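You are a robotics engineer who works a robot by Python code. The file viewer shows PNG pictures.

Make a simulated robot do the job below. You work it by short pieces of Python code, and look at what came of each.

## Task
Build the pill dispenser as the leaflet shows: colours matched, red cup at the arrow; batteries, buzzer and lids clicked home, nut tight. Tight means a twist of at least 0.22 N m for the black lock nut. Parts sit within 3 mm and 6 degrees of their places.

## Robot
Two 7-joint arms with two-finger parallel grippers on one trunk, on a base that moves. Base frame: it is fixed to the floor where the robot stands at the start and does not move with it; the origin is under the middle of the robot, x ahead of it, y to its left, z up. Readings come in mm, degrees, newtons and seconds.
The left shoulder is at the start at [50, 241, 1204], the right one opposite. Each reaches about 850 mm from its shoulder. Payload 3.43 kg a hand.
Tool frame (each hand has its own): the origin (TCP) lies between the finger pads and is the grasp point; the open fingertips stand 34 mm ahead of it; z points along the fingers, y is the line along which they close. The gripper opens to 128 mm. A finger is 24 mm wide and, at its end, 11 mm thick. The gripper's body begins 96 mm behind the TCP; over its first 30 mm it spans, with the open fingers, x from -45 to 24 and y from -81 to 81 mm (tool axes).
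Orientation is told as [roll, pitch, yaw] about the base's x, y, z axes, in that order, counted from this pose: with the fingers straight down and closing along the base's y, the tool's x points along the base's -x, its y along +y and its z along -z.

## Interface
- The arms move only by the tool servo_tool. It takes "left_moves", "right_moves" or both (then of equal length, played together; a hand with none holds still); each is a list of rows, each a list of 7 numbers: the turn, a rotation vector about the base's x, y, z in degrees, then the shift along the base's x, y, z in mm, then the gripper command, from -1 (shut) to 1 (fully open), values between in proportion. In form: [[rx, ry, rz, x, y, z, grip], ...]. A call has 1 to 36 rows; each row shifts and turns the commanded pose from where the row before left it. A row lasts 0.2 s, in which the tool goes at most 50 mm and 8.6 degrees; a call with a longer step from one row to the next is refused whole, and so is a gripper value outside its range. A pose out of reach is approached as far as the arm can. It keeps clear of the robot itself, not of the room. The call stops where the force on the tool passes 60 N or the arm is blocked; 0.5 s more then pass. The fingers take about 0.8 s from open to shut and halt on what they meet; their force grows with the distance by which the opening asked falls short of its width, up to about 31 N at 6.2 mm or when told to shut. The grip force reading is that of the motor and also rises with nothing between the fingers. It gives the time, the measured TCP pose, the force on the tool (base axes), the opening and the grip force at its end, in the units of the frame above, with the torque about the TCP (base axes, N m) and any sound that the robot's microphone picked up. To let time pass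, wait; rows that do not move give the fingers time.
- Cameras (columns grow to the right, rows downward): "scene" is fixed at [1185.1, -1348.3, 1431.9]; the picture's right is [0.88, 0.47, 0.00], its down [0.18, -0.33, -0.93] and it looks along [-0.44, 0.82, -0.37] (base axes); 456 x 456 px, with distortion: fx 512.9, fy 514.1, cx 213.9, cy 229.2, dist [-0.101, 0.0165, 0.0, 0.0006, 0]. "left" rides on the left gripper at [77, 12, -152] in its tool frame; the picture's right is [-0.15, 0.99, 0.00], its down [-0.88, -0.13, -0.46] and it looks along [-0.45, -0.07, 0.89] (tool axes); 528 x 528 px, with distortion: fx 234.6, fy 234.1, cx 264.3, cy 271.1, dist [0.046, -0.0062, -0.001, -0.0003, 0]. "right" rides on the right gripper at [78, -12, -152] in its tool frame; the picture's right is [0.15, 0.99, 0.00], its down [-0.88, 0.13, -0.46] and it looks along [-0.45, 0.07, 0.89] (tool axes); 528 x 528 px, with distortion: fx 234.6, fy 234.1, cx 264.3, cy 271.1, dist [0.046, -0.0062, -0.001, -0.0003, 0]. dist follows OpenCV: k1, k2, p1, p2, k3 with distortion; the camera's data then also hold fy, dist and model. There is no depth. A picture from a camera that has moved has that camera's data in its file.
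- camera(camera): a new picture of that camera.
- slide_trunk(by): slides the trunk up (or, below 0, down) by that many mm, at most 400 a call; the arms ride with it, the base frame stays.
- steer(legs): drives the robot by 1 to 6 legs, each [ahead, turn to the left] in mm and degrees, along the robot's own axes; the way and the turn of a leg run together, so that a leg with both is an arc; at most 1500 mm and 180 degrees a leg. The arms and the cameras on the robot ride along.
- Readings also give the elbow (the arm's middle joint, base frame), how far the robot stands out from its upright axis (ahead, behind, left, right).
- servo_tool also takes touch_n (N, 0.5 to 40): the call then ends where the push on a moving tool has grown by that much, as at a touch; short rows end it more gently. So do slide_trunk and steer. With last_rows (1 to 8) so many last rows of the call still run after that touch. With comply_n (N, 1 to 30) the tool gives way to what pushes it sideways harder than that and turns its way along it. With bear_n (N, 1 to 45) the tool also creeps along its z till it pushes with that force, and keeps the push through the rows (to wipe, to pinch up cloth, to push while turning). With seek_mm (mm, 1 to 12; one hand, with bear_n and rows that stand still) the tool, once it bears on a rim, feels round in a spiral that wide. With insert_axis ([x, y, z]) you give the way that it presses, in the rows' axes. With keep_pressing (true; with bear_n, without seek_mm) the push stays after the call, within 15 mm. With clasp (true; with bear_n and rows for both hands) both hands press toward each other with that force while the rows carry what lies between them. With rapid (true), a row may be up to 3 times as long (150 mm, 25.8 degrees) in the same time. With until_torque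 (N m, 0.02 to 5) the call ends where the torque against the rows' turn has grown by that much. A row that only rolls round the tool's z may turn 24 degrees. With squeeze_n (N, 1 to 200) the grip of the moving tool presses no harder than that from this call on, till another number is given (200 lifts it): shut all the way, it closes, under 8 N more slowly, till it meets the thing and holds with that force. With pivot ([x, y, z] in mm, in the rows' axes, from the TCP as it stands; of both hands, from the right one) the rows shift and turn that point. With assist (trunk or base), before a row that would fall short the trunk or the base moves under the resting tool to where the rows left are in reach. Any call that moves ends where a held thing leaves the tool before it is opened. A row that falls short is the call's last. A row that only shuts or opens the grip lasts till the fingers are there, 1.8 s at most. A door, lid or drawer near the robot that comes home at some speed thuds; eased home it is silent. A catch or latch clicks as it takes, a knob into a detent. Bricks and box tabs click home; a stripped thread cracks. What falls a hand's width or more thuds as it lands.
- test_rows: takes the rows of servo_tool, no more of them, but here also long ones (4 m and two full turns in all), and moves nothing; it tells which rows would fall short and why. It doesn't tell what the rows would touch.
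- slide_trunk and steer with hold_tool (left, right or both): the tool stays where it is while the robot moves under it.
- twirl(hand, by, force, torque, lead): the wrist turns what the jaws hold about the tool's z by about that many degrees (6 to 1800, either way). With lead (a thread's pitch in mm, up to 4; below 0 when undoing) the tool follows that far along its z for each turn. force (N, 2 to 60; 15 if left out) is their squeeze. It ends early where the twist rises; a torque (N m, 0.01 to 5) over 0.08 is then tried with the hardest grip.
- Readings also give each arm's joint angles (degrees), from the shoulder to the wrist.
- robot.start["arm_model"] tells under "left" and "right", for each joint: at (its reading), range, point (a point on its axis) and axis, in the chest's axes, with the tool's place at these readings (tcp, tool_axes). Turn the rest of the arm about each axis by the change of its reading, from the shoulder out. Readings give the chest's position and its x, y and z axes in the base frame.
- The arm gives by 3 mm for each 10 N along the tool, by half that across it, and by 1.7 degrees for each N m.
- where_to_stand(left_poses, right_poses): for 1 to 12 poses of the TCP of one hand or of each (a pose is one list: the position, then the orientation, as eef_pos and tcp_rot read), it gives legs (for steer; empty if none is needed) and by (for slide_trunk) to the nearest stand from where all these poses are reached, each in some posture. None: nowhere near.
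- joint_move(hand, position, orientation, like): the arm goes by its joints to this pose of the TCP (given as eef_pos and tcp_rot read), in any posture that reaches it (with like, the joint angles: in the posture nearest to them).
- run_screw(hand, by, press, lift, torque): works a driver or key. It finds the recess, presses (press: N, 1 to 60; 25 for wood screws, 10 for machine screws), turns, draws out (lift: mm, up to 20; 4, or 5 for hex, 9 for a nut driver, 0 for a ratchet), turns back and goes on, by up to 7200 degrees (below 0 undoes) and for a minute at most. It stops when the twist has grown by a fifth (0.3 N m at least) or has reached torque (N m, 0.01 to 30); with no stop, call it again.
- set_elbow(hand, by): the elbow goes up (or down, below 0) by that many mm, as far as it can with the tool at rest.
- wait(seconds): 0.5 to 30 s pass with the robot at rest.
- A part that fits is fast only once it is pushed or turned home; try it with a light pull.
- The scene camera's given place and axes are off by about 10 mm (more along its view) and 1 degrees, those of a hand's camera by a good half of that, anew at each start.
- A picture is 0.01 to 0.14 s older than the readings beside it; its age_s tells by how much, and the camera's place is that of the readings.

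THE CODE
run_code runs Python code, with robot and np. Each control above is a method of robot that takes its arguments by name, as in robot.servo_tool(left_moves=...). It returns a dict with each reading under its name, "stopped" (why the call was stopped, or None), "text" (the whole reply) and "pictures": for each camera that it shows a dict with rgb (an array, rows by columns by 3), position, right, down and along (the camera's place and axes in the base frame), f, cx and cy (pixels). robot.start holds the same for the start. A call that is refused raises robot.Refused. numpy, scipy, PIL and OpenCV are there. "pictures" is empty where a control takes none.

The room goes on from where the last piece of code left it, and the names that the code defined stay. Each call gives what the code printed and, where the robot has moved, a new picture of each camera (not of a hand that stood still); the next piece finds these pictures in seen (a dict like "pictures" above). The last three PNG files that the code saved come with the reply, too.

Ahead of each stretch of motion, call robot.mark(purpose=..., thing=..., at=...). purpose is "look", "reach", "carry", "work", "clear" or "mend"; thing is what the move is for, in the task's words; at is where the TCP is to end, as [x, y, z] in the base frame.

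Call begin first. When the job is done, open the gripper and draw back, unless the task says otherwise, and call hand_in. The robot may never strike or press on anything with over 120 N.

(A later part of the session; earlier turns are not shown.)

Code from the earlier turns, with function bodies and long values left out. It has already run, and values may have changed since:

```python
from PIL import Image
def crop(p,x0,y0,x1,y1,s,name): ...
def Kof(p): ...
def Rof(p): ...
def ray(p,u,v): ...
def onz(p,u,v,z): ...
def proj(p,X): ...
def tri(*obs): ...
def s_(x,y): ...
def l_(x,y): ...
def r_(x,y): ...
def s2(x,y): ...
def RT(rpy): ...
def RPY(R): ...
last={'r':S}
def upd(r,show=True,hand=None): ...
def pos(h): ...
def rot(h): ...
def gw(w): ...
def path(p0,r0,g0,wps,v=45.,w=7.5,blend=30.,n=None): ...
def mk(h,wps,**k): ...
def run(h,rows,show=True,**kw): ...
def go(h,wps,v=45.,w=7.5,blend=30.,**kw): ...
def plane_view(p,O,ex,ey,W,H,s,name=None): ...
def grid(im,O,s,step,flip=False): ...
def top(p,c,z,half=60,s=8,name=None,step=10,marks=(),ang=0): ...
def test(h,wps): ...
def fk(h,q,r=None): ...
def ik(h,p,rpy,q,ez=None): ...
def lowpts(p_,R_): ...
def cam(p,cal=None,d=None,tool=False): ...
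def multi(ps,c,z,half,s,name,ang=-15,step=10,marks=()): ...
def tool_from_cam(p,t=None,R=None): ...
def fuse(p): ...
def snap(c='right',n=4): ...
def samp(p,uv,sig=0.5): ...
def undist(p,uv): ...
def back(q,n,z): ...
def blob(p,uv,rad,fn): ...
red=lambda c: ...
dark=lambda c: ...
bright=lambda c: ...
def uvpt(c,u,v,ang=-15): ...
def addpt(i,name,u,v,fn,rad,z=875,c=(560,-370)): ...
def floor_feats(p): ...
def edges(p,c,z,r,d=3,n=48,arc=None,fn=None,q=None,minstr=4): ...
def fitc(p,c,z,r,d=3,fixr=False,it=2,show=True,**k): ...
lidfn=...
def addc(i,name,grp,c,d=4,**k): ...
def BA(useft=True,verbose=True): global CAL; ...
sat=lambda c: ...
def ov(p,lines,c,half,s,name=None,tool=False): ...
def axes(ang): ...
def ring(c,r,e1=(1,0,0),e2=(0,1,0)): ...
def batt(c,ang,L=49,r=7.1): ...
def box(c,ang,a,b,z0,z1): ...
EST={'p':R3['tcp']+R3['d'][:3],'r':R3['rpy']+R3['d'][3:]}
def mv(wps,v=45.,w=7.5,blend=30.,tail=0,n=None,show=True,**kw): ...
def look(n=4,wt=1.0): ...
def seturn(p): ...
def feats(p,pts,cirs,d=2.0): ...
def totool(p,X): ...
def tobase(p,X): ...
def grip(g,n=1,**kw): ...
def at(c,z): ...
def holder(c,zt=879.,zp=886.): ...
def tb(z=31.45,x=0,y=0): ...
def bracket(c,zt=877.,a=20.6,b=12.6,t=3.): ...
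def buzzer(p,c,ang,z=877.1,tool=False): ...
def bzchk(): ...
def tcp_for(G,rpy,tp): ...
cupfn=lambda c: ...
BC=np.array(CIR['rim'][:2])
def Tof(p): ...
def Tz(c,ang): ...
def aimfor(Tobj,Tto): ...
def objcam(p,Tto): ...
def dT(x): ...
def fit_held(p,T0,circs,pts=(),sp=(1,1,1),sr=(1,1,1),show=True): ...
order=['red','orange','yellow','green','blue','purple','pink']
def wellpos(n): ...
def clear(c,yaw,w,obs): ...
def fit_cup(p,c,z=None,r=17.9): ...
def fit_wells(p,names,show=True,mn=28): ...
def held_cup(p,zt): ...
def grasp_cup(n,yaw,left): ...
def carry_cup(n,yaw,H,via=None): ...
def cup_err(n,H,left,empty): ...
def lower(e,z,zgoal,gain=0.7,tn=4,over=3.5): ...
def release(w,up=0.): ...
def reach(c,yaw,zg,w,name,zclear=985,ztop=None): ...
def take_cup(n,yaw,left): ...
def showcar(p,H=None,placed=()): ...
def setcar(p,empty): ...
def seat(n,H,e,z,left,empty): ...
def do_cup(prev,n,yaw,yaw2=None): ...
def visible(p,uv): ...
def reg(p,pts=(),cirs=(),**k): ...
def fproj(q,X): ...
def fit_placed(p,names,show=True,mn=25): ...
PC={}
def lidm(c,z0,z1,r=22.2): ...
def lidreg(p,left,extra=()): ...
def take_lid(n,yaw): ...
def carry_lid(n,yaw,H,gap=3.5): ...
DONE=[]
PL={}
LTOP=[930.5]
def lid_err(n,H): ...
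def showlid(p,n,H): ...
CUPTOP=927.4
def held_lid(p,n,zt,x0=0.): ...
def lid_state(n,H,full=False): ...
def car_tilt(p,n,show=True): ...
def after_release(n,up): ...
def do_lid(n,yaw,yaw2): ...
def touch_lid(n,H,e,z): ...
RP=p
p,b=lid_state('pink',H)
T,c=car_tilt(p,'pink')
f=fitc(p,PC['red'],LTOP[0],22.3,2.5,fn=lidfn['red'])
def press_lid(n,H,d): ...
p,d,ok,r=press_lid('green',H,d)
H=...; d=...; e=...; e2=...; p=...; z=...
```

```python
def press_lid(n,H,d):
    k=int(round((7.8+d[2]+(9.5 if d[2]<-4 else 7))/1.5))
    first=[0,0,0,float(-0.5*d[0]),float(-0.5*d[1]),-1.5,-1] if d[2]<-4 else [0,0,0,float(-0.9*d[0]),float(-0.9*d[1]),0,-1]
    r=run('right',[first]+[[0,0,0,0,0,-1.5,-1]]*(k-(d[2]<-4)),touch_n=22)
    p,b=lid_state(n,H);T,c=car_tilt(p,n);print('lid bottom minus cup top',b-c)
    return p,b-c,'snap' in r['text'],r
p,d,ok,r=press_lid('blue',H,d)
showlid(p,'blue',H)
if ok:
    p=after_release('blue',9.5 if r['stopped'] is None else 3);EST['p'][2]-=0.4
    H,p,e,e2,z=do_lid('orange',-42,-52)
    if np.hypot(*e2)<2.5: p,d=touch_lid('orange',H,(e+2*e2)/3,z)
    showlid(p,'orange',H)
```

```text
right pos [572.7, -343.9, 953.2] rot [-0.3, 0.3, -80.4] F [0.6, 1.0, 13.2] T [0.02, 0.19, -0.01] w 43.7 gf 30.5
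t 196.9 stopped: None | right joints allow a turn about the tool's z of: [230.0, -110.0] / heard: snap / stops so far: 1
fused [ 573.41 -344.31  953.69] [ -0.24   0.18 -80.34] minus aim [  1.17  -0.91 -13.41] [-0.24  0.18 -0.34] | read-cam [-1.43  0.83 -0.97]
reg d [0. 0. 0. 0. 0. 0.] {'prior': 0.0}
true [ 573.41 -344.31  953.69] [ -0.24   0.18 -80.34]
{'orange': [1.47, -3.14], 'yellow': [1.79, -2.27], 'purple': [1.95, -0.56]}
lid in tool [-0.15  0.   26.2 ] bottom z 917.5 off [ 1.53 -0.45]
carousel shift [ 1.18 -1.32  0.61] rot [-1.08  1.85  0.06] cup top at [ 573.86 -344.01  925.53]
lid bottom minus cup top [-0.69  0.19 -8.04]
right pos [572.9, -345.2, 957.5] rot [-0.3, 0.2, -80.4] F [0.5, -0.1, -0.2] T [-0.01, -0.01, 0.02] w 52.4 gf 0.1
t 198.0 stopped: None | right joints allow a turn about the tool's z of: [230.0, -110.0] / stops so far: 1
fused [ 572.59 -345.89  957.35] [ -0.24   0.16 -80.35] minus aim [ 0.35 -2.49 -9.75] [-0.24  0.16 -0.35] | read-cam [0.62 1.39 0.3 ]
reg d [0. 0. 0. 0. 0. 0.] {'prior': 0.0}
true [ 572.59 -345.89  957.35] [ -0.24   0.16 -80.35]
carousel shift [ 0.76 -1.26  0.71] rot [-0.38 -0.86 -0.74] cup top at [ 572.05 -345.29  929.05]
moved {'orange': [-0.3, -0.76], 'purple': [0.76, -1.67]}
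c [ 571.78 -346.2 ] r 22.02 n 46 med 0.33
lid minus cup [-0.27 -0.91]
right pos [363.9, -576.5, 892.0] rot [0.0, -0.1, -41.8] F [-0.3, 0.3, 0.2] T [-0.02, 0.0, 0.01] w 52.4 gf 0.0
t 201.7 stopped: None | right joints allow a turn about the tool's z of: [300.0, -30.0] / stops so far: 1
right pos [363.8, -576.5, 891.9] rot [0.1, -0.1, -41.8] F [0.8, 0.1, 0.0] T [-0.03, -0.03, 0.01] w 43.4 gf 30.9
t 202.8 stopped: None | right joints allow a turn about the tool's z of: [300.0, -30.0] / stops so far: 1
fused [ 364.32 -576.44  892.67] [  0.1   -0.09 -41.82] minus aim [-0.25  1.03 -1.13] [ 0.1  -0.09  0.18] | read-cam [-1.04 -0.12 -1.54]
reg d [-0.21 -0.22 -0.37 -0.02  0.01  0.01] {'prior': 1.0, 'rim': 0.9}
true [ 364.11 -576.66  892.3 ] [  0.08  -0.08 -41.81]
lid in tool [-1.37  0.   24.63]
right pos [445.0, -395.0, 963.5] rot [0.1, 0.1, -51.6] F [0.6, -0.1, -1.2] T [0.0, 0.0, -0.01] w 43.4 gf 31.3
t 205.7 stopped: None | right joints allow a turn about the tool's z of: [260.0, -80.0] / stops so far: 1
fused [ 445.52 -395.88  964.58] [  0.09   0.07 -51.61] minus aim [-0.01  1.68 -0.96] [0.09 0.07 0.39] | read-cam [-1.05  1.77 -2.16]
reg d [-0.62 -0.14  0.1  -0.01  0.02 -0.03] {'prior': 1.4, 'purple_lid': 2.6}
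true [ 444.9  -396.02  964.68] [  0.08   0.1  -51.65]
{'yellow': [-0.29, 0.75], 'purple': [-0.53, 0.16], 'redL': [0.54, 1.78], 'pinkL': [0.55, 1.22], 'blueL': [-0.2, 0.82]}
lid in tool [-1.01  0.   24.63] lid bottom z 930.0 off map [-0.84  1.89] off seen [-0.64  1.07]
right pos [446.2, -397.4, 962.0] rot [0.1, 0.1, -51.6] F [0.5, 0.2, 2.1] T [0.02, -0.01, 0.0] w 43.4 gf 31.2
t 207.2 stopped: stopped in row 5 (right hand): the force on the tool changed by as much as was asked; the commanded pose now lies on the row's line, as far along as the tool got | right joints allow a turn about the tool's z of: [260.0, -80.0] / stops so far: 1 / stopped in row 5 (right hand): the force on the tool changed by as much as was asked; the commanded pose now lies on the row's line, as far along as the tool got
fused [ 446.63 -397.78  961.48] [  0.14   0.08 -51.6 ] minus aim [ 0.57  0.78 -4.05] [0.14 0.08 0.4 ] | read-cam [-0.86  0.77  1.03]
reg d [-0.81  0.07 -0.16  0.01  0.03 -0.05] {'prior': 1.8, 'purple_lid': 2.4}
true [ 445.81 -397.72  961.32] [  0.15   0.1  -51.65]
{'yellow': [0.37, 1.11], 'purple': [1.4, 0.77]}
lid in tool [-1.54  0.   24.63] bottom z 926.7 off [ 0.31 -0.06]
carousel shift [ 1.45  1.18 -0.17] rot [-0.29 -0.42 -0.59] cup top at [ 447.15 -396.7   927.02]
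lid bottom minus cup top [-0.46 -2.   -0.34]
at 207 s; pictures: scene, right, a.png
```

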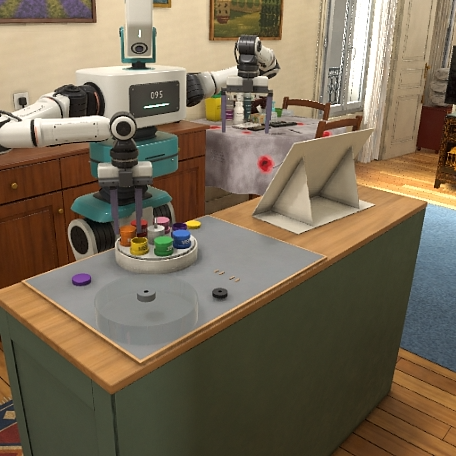

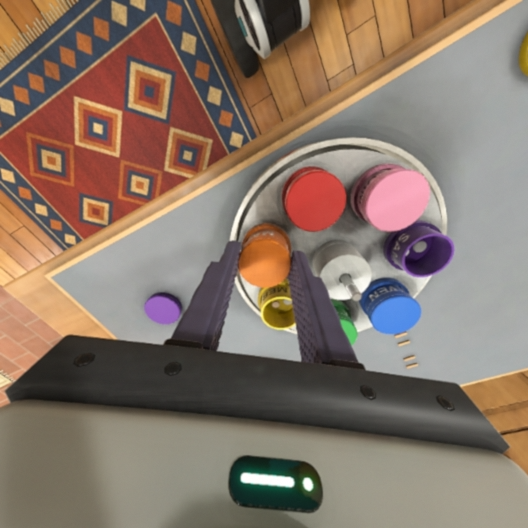

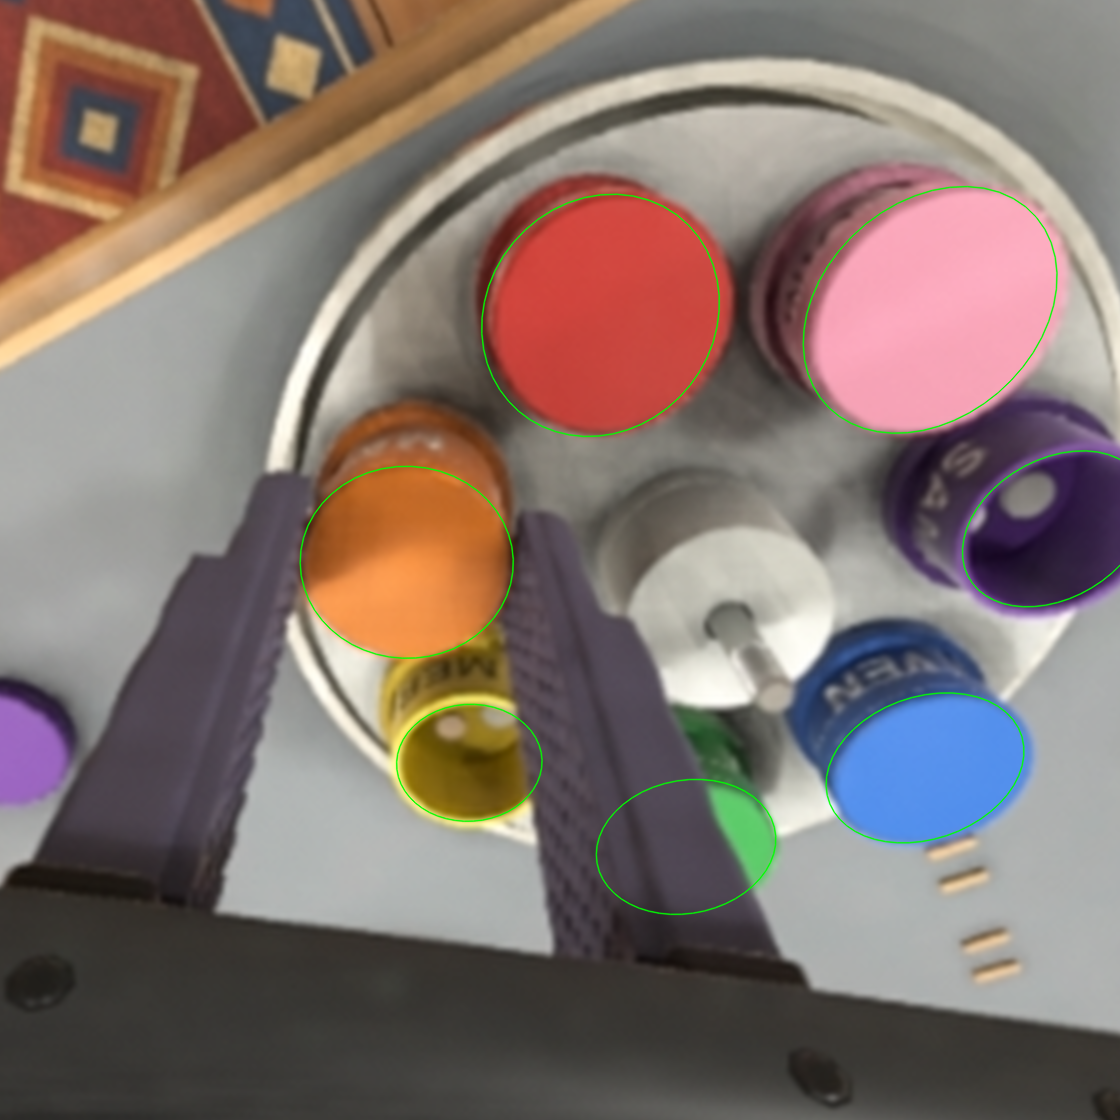

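```python
RO=p
reg(p,[],['rim','purple_lid'])
b=tobase(p,H+[0,0,10]);print('lid bottom',b)
fit_placed(p,['yellow','purple'])
for m in('red','pink','blue'): fitc(p,PL[m]+[1,1.5],LTOP[0],22.3,3,fn=lidfn[m],fixr=True)
print('hub',fitc(p,BC,936.1,21.9,2.5,fn=bright,fixr=True)[0]-BC)
ta=np.degrees(np.arctan2(*RT(p['rpy'])[1::-1,0]))
f=fitc(p,PC['orange'],897.9,24.0,3,fn=sat,fixr=True,arc=(ta-75,ta+75),n=40);wo=f[0];print('well foot',wo-b[:2])
Image.fromarray(np.hstack([ov(p,[],b,36,11),ov(p,[ring(b,22.3),ring(at(wo,897.9),24),ring(at(wo,905.9),24),ring(at(wo,905.9),20)],b,36,11)])).save('a.png')
```

```text
reg d [-0.87  0.15  0.04  0.03  0.02 -0.05] {'prior': 2.0, 'rim': 1.4, 'purple_lid': 2.4}
true [ 445.76 -397.63  961.52] [  0.17   0.1  -51.65]
lid bottom [ 446.64 -398.6   926.88]
{'yellow': [-1.34, 1.24], 'purple': [1.95, 0.43]}
c [ 436.54 -336.54] r 22.30 n 48 med 0.29
c [ 478.01 -292.03] r 22.30 n 48 med 0.21
c [ 574.   -344.98] r 22.30 n 48 med 0.23
c [ 503.09 -356.53] r 21.90 n 33 med 0.21
hub [-0.13  0.03]
c [ 448.05 -398.08] r 24.00 n 38 med 0.11
well foot [1.42 0.52]
at 207 s; pictures: a.png
```

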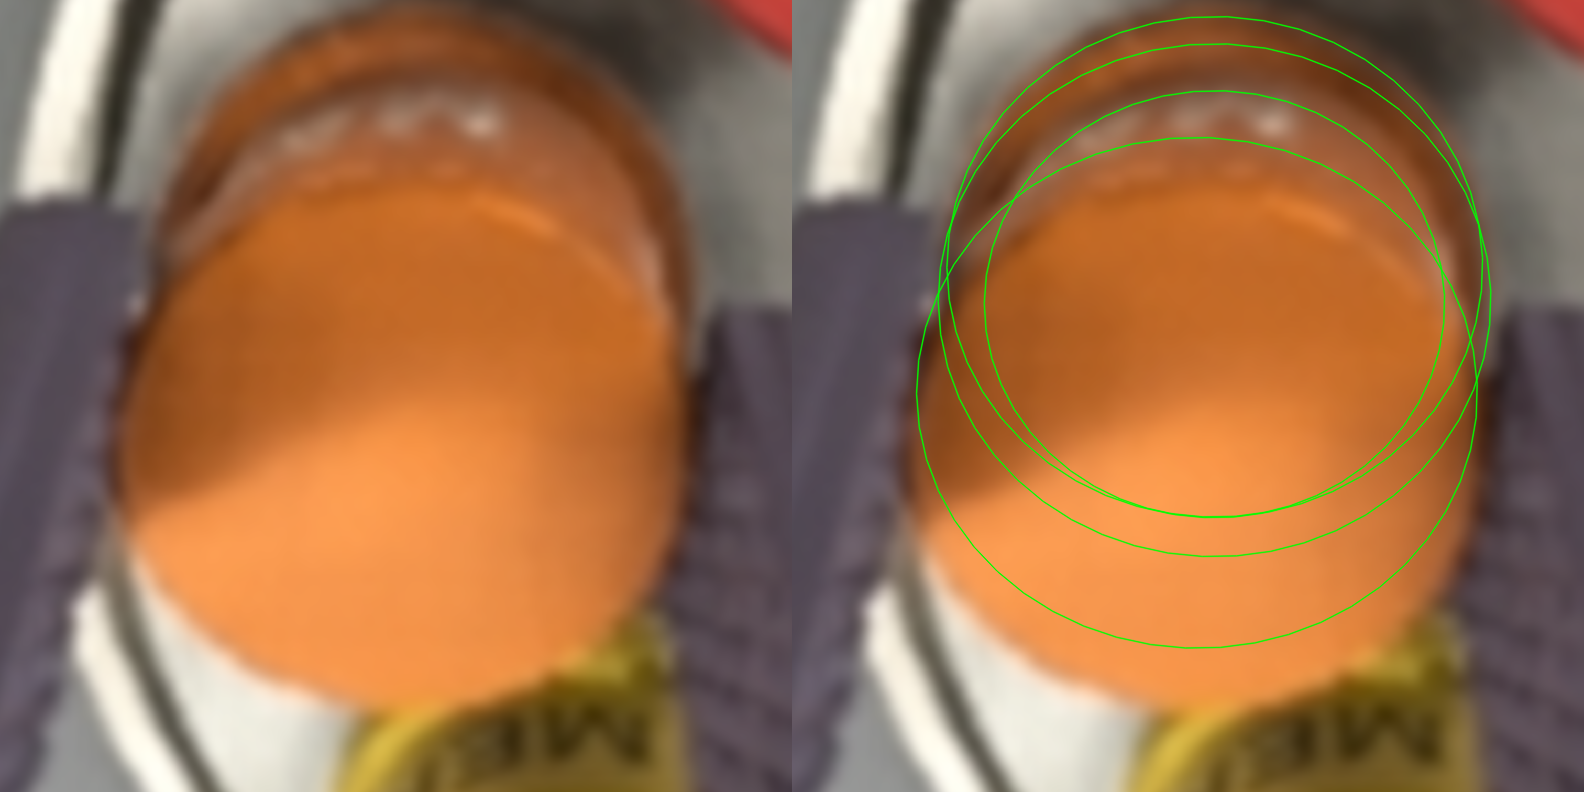

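```python
def lidreg(p,left,extra=()): reg(p,[],[m+'_lid' for m in left]+['rim'])
robot.mark(purpose='mend',thing='orange lid',at=at(PC['orange'],954).tolist())
r=run('right',[[0,0,0,0.3,0.4,1.5,-1],[0,0,0,0.6,0.7,0,-1],[0.]*6+[-1]]+[[0,0,0,0,0,-1.9,-1]]*4,touch_n=3)
p,b=lid_state('orange',H);T,c=car_tilt(p,'orange');d=b-c;print('lid bottom minus cup top',d)
f=fitc(p,PC['orange'],897.9,24.0,3,fn=sat,fixr=True,arc=(ta-75,ta+75),n=40);print('well foot',f[0]-b[:2])
ov(p,[],b,36,11,'a.png');
```

```text
right pos [446.6, -396.8, 955.8] rot [0.0, 0.1, -51.6] F [-0.8, -0.3, 2.3] T [0.02, 0.0, -0.03] w 43.4 gf 31.1
t 209.1 stopped: None | right joints allow a turn about the tool's z of: [260.0, -80.0] / stops so far: 1
fused [ 446.8  -396.41  955.97] [  0.05   0.15 -51.61] minus aim [ 0.74  2.16 -9.56] [0.05 0.15 0.39] | read-cam [-0.4  -0.78 -0.34]
reg d [-0.03  0.4  -0.08  0.01  0.01 -0.01] {'prior': 0.9, 'purple_lid': 2.6, 'rim': 1.7}
true [ 446.77 -396.02  955.89] [  0.06   0.16 -51.62]
{'yellow': [0.5, 0.95], 'purple': [1.5, 0.83]}
lid in tool [-0.8   0.   24.63] bottom z 921.3 off [1.21 1.64]
carousel shift [1.22 1.25 0.18] rot [-0.34 -0.21 -0.61] cup top at [ 447.02 -396.57  927.61]
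lid bottom minus cup top [ 0.56 -0.42 -6.36]
c [ 447.89 -398.21] r 24.00 n 36 med 0.22
well foot [ 0.31 -1.21]
at 209 s; pictures: scene, right, a.png
```

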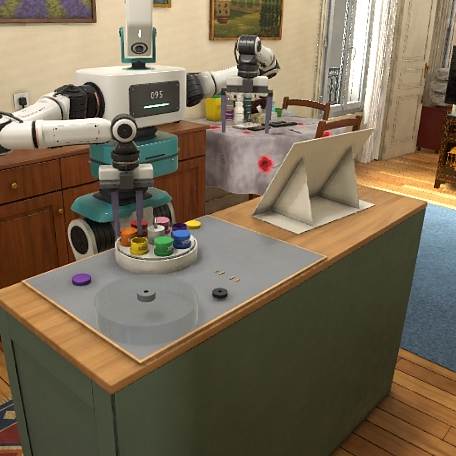

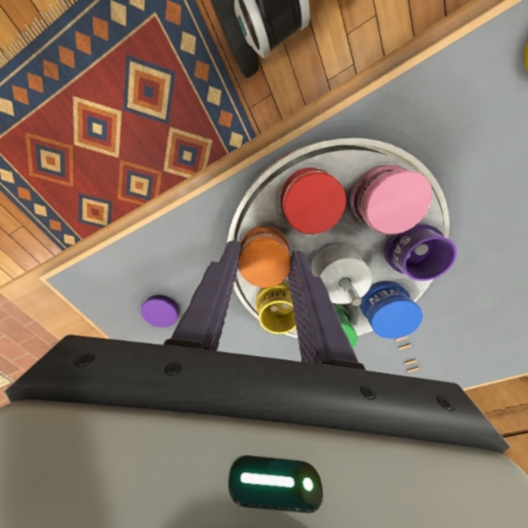

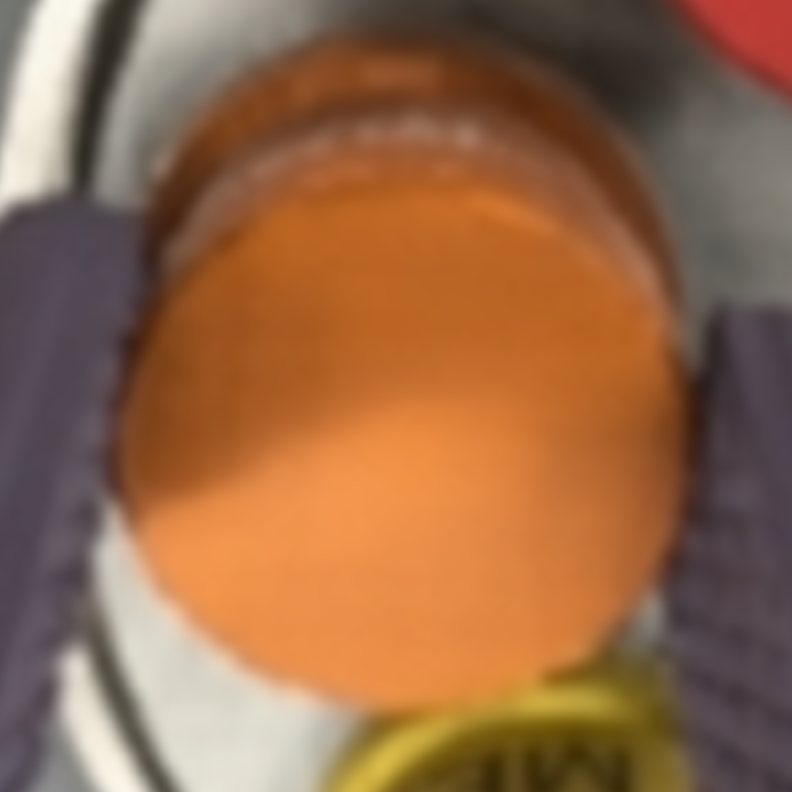

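```python
p,d,ok,r=press_lid('orange',H,np.array([0,0,d[2]]))
def refresh(p,n):
    for m in DONE:
        f=fitc(p,PL.get(m,PC[m]),LTOP[0],22.3,3,fn=lidfn[m],fixr=True,show=False)
        if f and len(f[2])>=30: PL[m]=f[0]
    d=fit_placed(p,[m for m in order if m not in DONE and m!=n],show=False);PC.update(d)
def see_cup(p,n):
    ta=np.degrees(np.arctan2(*RT(p['rpy'])[1::-1,0]));p['dil']=3
    f=fitc(p,PC[n],CUPTOP,17.9,2.5,fn=cupfn,fixr=True,arc=(ta-52,ta+52),n=40,it=3)
    g=fitc(p,PC[n],897.9,24.0,3,fn=sat,fixr=True,arc=(ta-75,ta+75),n=40);p.pop('dil')
    print('cup rim minus map',f[0]-PC[n],'well foot minus map',g[0]-PC[n]);return f[0],g[0]
if ok:
    p=after_release('orange',9.5 if r['stopped'] is None else 3);EST['p'][2]-=0.8;refresh(p,'orange')
    H,p=take_lid('purple',-42)
    assert 42<last['r']['right_grip_width']<45.5 and abs(H[0])<2.5,H
    carry_lid('purple',-32,H,gap=24)
    p,e,e2,z=lid_err('purple',H);refresh(p,'purple');cr,wf=see_cup(p,'purple')
    ov(p,[ring(at(cr,CUPTOP),17.9)],at(cr,CUPTOP),40,10,'a.png')
```

```text
right pos [446.9, -396.2, 953.6] rot [0.7, -0.3, -51.8] F [-2.0, -0.7, 18.5] T [0.16, -0.11, 0.03] w 43.4 gf 31.5
t 210.8 stopped: None | right joints allow a turn about the tool's z of: [260.0, -80.0] / heard: snap / stops so far: 1
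fused [ 447.21 -396.56  953.34] [  0.76  -0.26 -51.72] minus aim [  1.15   2.01 -12.19] [ 0.76 -0.26  0.28] | read-cam [-0.62  0.71  0.52]
reg d [-0.86  0.4  -0.19  0.    0.03  0.02] {'prior': 2.0, 'purple_lid': 3.0, 'rim': 2.0}
true [ 446.35 -396.16  953.15] [  0.76  -0.23 -51.7 ]
{'yellow': [-0.75, 0.85], 'purple': [2.34, 0.45]}
lid in tool [ 0.01  0.   24.63] bottom z 918.5 off [1.27 1.57]
carousel shift [1.59 1.27 1.05] rot [ 1.09 -2.18 -0.54] cup top at [ 446.34 -397.44  925.45]
lid bottom minus cup top [ 1.3   0.37 -6.92]
right pos [445.7, -396.7, 954.4] rot [0.2, 0.0, -51.7] F [0.9, -0.9, -0.3] T [-0.01, 0.03, -0.02] w 52.3 gf 0.2
t 212.1 stopped: None | right joints allow a turn about the tool's z of: [260.0, -80.0] / stops so far: 1
fused [ 446.58 -396.57  954.68] [  0.23  -0.   -51.68] minus aim [  0.52   2.   -10.85] [ 0.23 -0.    0.32] | read-cam [-1.76 -0.26 -0.57]
reg d [-0.63  0.31 -0.09  0.02  0.02 -0.02] {'prior': 1.5, 'purple_lid': 2.7, 'rim': 1.7}
true [ 445.95 -396.26  954.6 ] [  0.24   0.02 -51.7 ]
carousel shift [ 1.35  1.24 -0.03] rot [-0.66  0.41 -0.42] cup top at [ 447.66 -396.59  928.26]
moved {'yellow': [1.41, 0.98], 'purple': [0.87, 0.9]}
c [ 447.8  -396.38] r 21.93 n 40 med 0.28
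lid minus cup [0.13 0.21]
right pos [431.6, -563.4, 894.2] rot [0.4, 0.0, -42.1] F [-0.6, -0.6, -0.9] T [0.0, -0.02, 0.0] w 52.3 gf 0.0
t 214.7 stopped: None | right joints allow a turn about the tool's z of: [300.0, -40.0] / stops so far: 1
right pos [431.7, -563.4, 894.0] rot [0.4, -0.1, -42.1] F [0.1, -0.4, -0.5] T [0.02, -0.01, -0.02] w 43.9 gf 30.9
t 215.8 stopped: None | right joints allow a turn about the tool's z of: [300.0, -40.0] / stops so far: 1
fused [ 431.99 -563.86  893.69] [  0.27  -0.1  -42.09] minus aim [ 1.2  -0.07 -0.11] [ 0.27 -0.1  -0.09] | read-cam [-0.57  0.92  0.62]
reg d [-0.69 -0.36 -0.6  -0.03  0.    0.04] {'prior': 2.1, 'rim': 1.7}
true [ 431.3  -564.22  893.09] [  0.24  -0.1  -42.05]
lid in tool [ 0.4   0.   25.42]
right pos [538.0, -294.7, 985.9] rot [-0.1, -0.2, -32.3] F [-0.4, -0.2, -0.2] T [-0.02, 0.06, 0.0] w 43.9 gf 30.8
t 219.3 stopped: None | right joints allow a turn about the tool's z of: [270.0, -70.0] / stops so far: 1
fused [ 538.66 -294.99  986.07] [ -0.05  -0.19 -32.28] minus aim [ 1.53 -0.28 -0.75] [-0.05 -0.19 -0.28] | read-cam [-1.32  0.58 -0.34]
reg d [-0.71 -0.23  0.74  0.    0.05 -0.07] {'prior': 2.4, 'yellow_lid': 1.6, 'rim': 1.8}
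true [ 537.95 -295.22  986.81] [ -0.05  -0.14 -32.35]
{'yellow': [-0.04, -0.07], 'redL': [-0.06, -0.16], 'pinkL': [-0.89, 0.14], 'orangeL': [-1.23, -1.07]}
lid in tool [ 0.46  0.   25.42] lid bottom z 951.4 off map [ 0.83 -0.57] off seen [ 1.3  -0.45]
c [ 536.52 -294.51] r 17.90 n 40 med 0.15
c [ 538.69 -294.97] r 24.00 n 40 med 0.20
cup rim minus map [-0.27 -0.01] well foot minus map [ 1.9  -0.48]
at 219 s; pictures: scene, right, a.png
```

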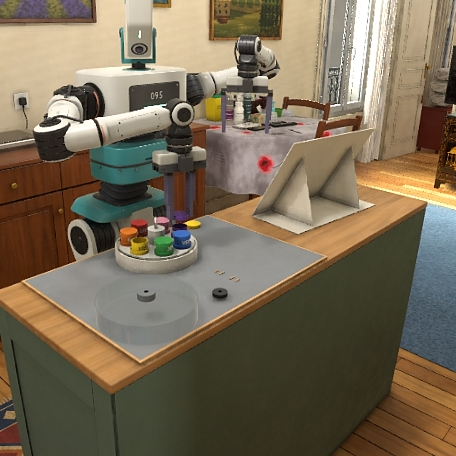

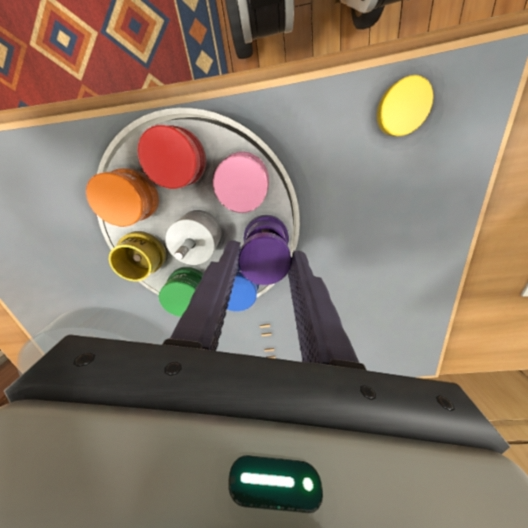

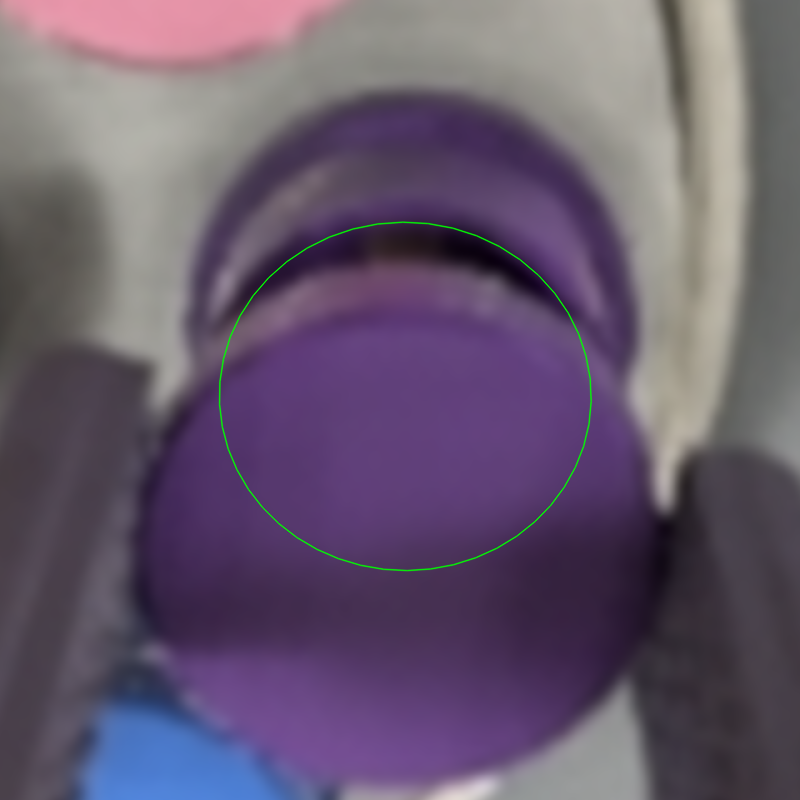

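```python
PC['purple']=0.7*cr+0.3*PC['purple'];e=tobase(p,H+[0,0,10])[:2]-PC['purple'];print(e)
def approach_lid(n,H,e,z):
    dz=z-930.6
    rows=[[0,0,0,-0.8*e[0]*a,-0.8*e[1]*a,-dz*b,-1] for a,b in((.5,.2),(.5,.3),(0,.25),(0,.15),(0,.1))]+[[0.]*6+[-1]]
    run('right',[[float(x) for x in r] for r in rows]);EST['p']+=np.r_[-0.8*e,-dz]
    return lid_err(n,H)
p,e,e2,z=approach_lid('purple',H,e,z)
p,d=touch_lid('purple',H,(e+2*e2)/3,z)
showlid(p,'purple',H)
```

```text
[ 1.06 -0.59]
right pos [537.8, -294.4, 965.2] rot [-0.1, -0.2, -32.3] F [-0.2, 0.1, -0.2] T [-0.02, 0.02, 0.03] w 43.9 gf 31.2
t 220.6 stopped: None | right joints allow a turn about the tool's z of: [270.0, -70.0] / stops so far: 1
fused [ 538.46 -294.47  965.22] [ -0.09  -0.16 -32.3 ] minus aim [ 2.19 -0.24 -0.82] [-0.09 -0.16 -0.3 ] | read-cam [-1.32  0.14 -0.03]
reg d [-1.09  0.32  0.6   0.03  0.05 -0.06] {'prior': 2.8, 'yellow_lid': 1.6, 'rim': 1.4}
true [ 537.37 -294.15  965.82] [ -0.06  -0.1  -32.36]
{'yellow': [-0.11, -0.24], 'redL': [-0.12, -0.08], 'pinkL': [-0.15, -0.02], 'orangeL': [0.65, -0.36]}
lid in tool [ 0.36  0.   25.42] lid bottom z 930.4 off map [0.48 0.47] off seen [0.6  0.63]
right pos [536.9, -293.2, 957.4] rot [0.0, -0.3, -32.3] F [0.4, 0.2, 2.7] T [0.03, 0.03, -0.01] w 43.9 gf 31.9
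t 221.9 stopped: None | right joints allow a turn about the tool's z of: [270.0, -70.0] / stops so far: 1
fused [ 537.19 -294.06  957.29] [  0.06  -0.28 -32.35] minus aim [ 1.33  0.61 -8.75] [ 0.06 -0.28 -0.35] | read-cam [-0.58  1.71  0.23]
reg d [-0.43 -0.17  0.31  0.02  0.03 -0.05] {'prior': 1.4, 'yellow_lid': 1.4, 'rim': 1.3}
true [ 536.76 -294.22  957.6 ] [  0.07  -0.25 -32.4 ]
{'yellow': [-0.01, -0.84]}
lid in tool [ 0.28  0.   25.42] bottom z 922.2 off [-0.03  0.44]
carousel shift [-0.01 -0.52  0.33] rot [-0.74 -0.25 -0.07] cup top at [ 536.52 -294.63  927.07]
lid bottom minus cup top [ 0.05  0.57 -4.89]
at 222 s; pictures: scene, right, a.png
```

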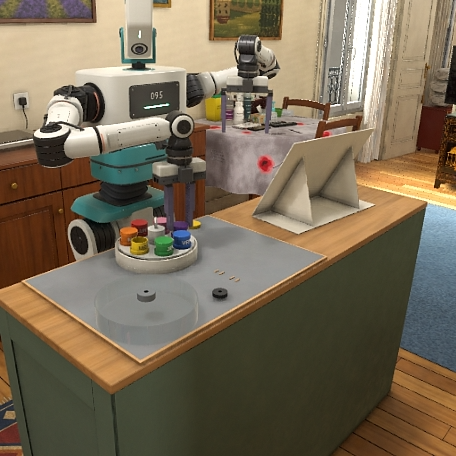

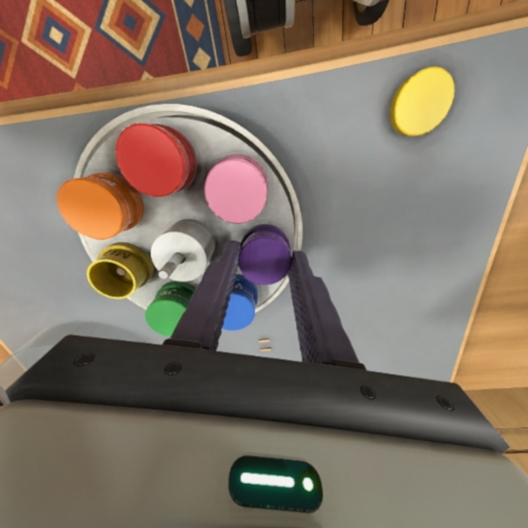

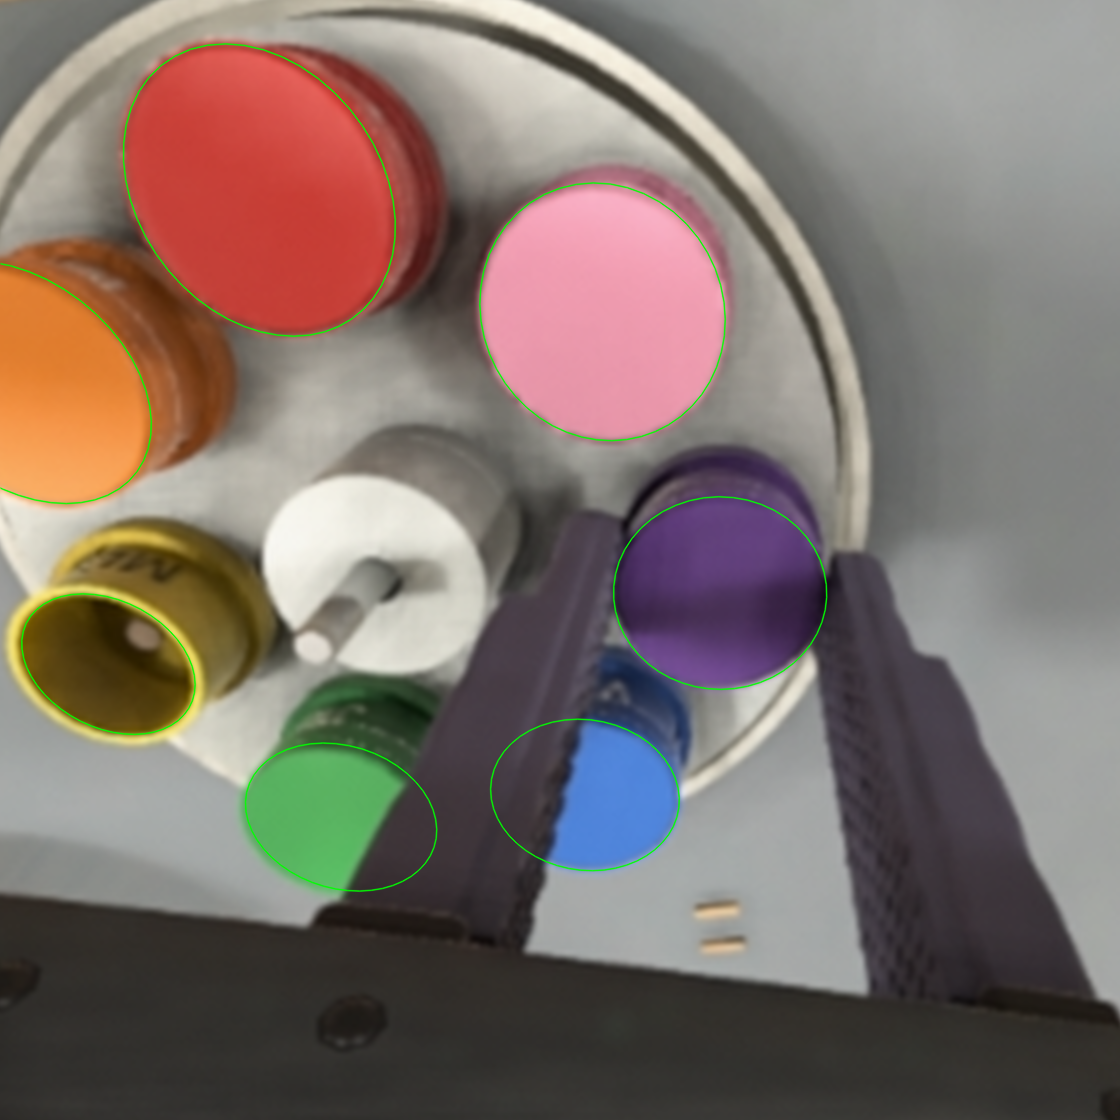

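```python
robot.mark(purpose='work',thing='purple lid',at=at(PC['purple'],953).tolist())
p,d,ok,r=press_lid('purple',H,np.array([0,0,d[2]]))
if ok:
    p=after_release('purple',9.5 if r['stopped'] is None else 3);EST['p'][2]-=0.6;refresh(p,'purple');RPU=p
    H,p=take_lid('yellow',-28)
    assert 42<last['r']['right_grip_width']<45.5 and abs(H[0])<2.5,H
    carry_lid('yellow',-12,H,gap=24)
    p,e,e2,z=lid_err('yellow',H);refresh(p,'yellow');cr,wf=see_cup(p,'yellow');RYH=p
    ov(p,[ring(at(cr,CUPTOP),17.9)],at(cr,CUPTOP),40,10,'a.png')
```

```text
right pos [537.7, -293.7, 953.3] rot [-0.2, -0.5, -32.4] F [-1.6, -2.4, 18.5] T [-0.19, 0.16, -0.02] w 44.2 gf 31.2
t 223.8 stopped: None | right joints allow a turn about the tool's z of: [270.0, -70.0] / heard: snap / stops so far: 1
fused [ 537.54 -294.04  953.52] [ -0.2   -0.49 -32.37] minus aim [  1.69   0.63 -12.52] [-0.2  -0.49 -0.37] | read-cam [ 0.31  0.67 -0.43]
reg d [-0.38 -0.12  0.37  0.    0.02 -0.05] {'prior': 1.3, 'yellow_lid': 1.6, 'rim': 1.4}
true [ 537.17 -294.15  953.89] [ -0.2   -0.47 -32.42]
{'yellow': [0.52, -2.41]}
lid in tool [-0.09  0.   25.42] bottom z 918.5 off [0.41 0.3 ]
carousel shift [-0.32 -1.72  0.41] rot [-2.56  0.64 -0.32] cup top at [ 536.99 -294.98  924.63]
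lid bottom minus cup top [ 0.02  0.78 -6.17]
right pos [537.1, -294.1, 952.7] rot [0.0, -0.3, -32.2] F [0.9, -0.5, -0.4] T [-0.03, -0.02, 0.0] w 52.0 gf 0.0
t 225.0 stopped: None | right joints allow a turn about the tool's z of: [270.0, -70.0] / stops so far: 1
fused [ 536.89 -294.8   953.6 ] [  0.03  -0.26 -32.24] minus aim [  1.04  -0.13 -12.43] [ 0.03 -0.26 -0.24] | read-cam [ 0.41  1.4  -1.81]
reg d [-0.89  0.26  0.32  0.01  0.04 -0.09] {'prior': 2.4, 'yellow_lid': 1.9, 'rim': 1.5}
true [ 536.   -294.55  953.92] [  0.04  -0.22 -32.33]
carousel shift [-0.1  -1.93 -0.56] rot [-0.35 -0.66  0.69] cup top at [ 535.36 -295.84  926.83]
moved {'yellow': [0.25, -1.35]}
c [ 535.27 -295.6 ] r 21.00 n 43 med 0.17
lid minus cup [-0.09  0.24]
right pos [483.8, -130.2, 894.2] rot [-0.1, 0.3, -27.7] F [0.7, 0.7, -0.6] T [0.01, 0.03, -0.01] w 53.0 gf 0.0
t 227.7 stopped: None | right joints allow a turn about the tool's z of: [250.0, -100.0] / stops so far: 1
right pos [484.3, -130.5, 893.5] rot [-0.1, 0.3, -27.7] F [0.6, -0.8, 0.1] T [0.01, 0.0, 0.02] w 43.4 gf 31.3
t 228.9 stopped: None | right joints allow a turn about the tool's z of: [250.0, -100.0] / stops so far: 1
fused [ 484.59 -130.02  894.35] [ -0.11   0.33 -27.67] minus aim [ 1.64 -0.1   0.55] [-0.11  0.33  0.33] | read-cam [-0.59 -0.96 -1.7 ]
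reg d [-0.37 -0.44  0.37 -0.01 -0.01 -0.03] {'prior': 1.4, 'rim': 1.6}
true [ 484.23 -130.46  894.72] [ -0.12   0.31 -27.7 ]
lid in tool [ 0.73  0.   27.06]
right pos [503.2, -426.2, 988.7] rot [-0.1, 0.4, -11.9] F [0.1, 0.0, 0.6] T [-0.01, 0.0, 0.03] w 43.4 gf 30.5
t 232.4 stopped: None | right joints allow a turn about the tool's z of: [310.0, -30.0] / stops so far: 1
fused [ 503.13 -426.9   989.01] [ -0.13   0.4  -11.87] minus aim [0.63 0.72 0.55] [-0.13  0.4   0.13] | read-cam [ 0.13  1.4  -0.62]
reg d [-0.78 -0.63  0.22 -0.02  0.02  0.02] {'prior': 2.1, 'rim': 1.2}
true [ 502.36 -427.53  989.23] [ -0.15   0.43 -11.85]
{'redL': [0.17, -0.05], 'pinkL': [0.05, 0.06], 'orangeL': [-0.71, 0.49], 'purpleL': [-0.6, 1.69]}
lid in tool [ 0.54  0.   27.06] lid bottom z 952.2 off map [-0.25  0.01] off seen [ 0.02 -0.27]
c [ 501.69 -426.8 ] r 17.90 n 37 med 0.10
c [ 502.63 -427.13] r 24.00 n 40 med 0.21
cup rim minus map [-0.1   0.67] well foot minus map [0.84 0.34]
at 232 s; pictures: scene, right, a.png
```

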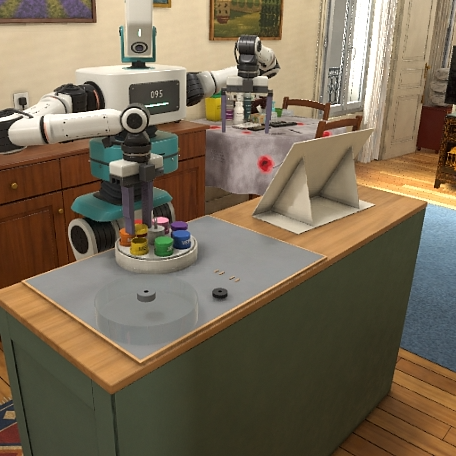

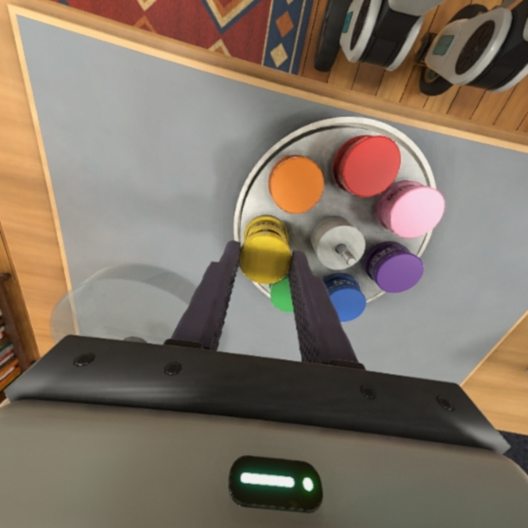

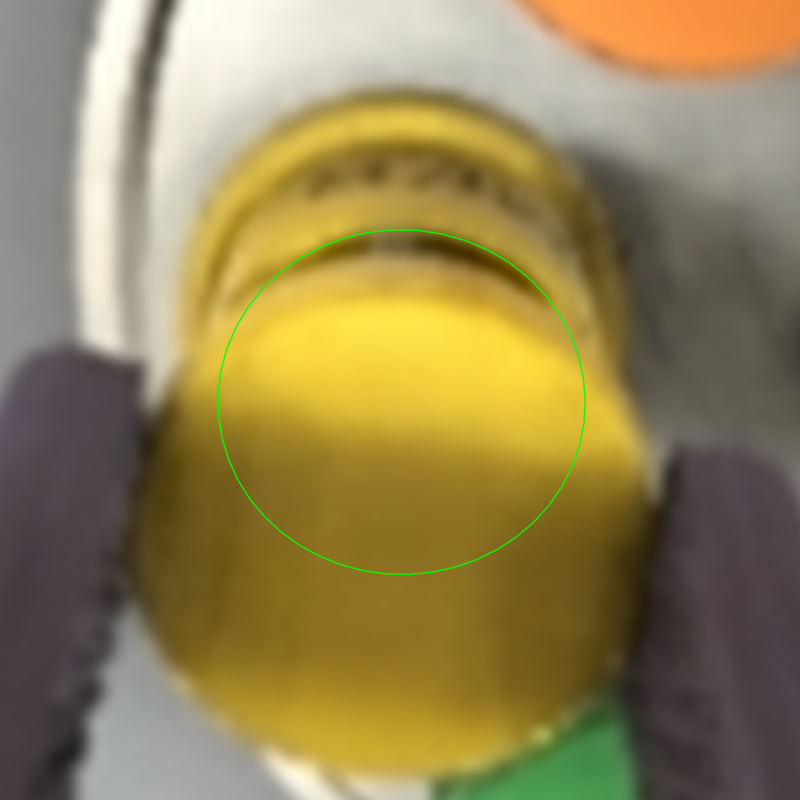

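```python
PC['yellow']=0.7*cr+0.3*PC['yellow']+[0.15,0];e=tobase(p,H+[0,0,10])[:2]-PC['yellow'];print(e)
p,e,e2,z=approach_lid('yellow',H,e,z)
p,d=touch_lid('yellow',H,(e+2*e2)/3,z)
ok=False
if d[2]<-4: p,d,ok,r=press_lid('yellow',H,np.array([0,0,d[2]]))
showlid(p,'yellow',H)
```

```text
[-0.52 -0.42]
right pos [503.8, -426.5, 967.0] rot [-0.1, 0.4, -11.9] F [-0.6, -0.6, -0.1] T [-0.01, -0.01, 0.0] w 43.4 gf 30.7
t 233.7 stopped: None | right joints allow a turn about the tool's z of: [310.0, -30.0] / stops so far: 1
fused [ 504.06 -426.27  967.72] [ -0.08   0.33 -11.91] minus aim [1.14 1.02 0.84] [-0.08  0.33  0.09] | read-cam [-0.52 -0.47 -1.45]
reg d [-0.94 -0.75  0.01 -0.03  0.03  0.02] {'prior': 2.5, 'rim': 1.5}
true [ 503.12 -427.02  967.74] [ -0.11   0.35 -11.89]
{'redL': [-0.16, 0.55], 'pinkL': [0.11, 0.04], 'orangeL': [0.02, 0.13], 'purpleL': [0.4, 0.11]}
lid in tool [ 0.73  0.   27.06] lid bottom z 930.7 off map [0.29 0.11] off seen [ 0.23 -0.01]
right pos [503.6, -426.6, 959.1] rot [-0.2, 0.2, -12.1] F [-1.0, -0.5, 0.4] T [0.0, -0.01, 0.0] w 43.4 gf 31.0
t 235.5 stopped: stopped in row 5 (right hand): the force on the tool changed by as much as was asked; the commanded pose now lies on the row's line, as far along as the tool got | right joints allow a turn about the tool's z of: [310.0, -30.0] / stops so far: 1 / stopped in row 5 (right hand): the force on the tool changed by as much as was asked; the commanded pose now lies on the row's line, as far along as the tool got
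fused [ 504.15 -426.17  960.1 ] [ -0.19   0.16 -12.03] minus aim [ 1.42  1.13 -6.78] [-0.19  0.16 -0.03] | read-cam [-1.1  -0.86 -2.  ]
reg d [-0.97 -0.31  0.41  0.01  0.02  0.02] {'prior': 2.2, 'rim': 1.2}
true [ 503.18 -426.48  960.51] [ -0.18   0.18 -12.  ]
{}
lid in tool [ 0.45  0.   27.06] bottom z 923.5 off [0.45 0.58]
carousel shift [-0.74  1.22  0.52] rot [-0.39  0.12  0.23] cup top at [ 501.49 -425.55  928.4 ]
lid bottom minus cup top [ 0.84 -0.87 -4.95]
right pos [503.5, -426.2, 954.5] rot [0.0, 0.0, -11.9] F [-1.8, -2.1, 14.4] T [0.11, 0.0, 0.04] w 43.4 gf 31.1
t 237.3 stopped: None | right joints allow a turn about the tool's z of: [310.0, -30.0] / heard: snap / stops so far: 1
fused [ 504.15 -426.52  954.52] [  0.02  -0.01 -11.86] minus aim [  1.41   0.79 -12.36] [ 0.02 -0.01  0.14] | read-cam [-1.29  0.64 -0.04]
reg d [-1.34 -0.5   0.44 -0.01  0.03  0.03] {'prior': 3.1, 'rim': 1.7}
true [ 502.81 -427.02  954.96] [  0.02   0.02 -11.82]
{}
lid in tool [ 0.63  0.   27.06] bottom z 917.9 off [0.21 0.15]
carousel shift [-0.3   1.36  0.91] rot [ 2.4  -0.27  0.31] cup top at [ 501.8  -427.    925.32]
lid bottom minus cup top [ 0.28  0.14 -7.42]
at 237 s; pictures: scene, right, a.png
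```

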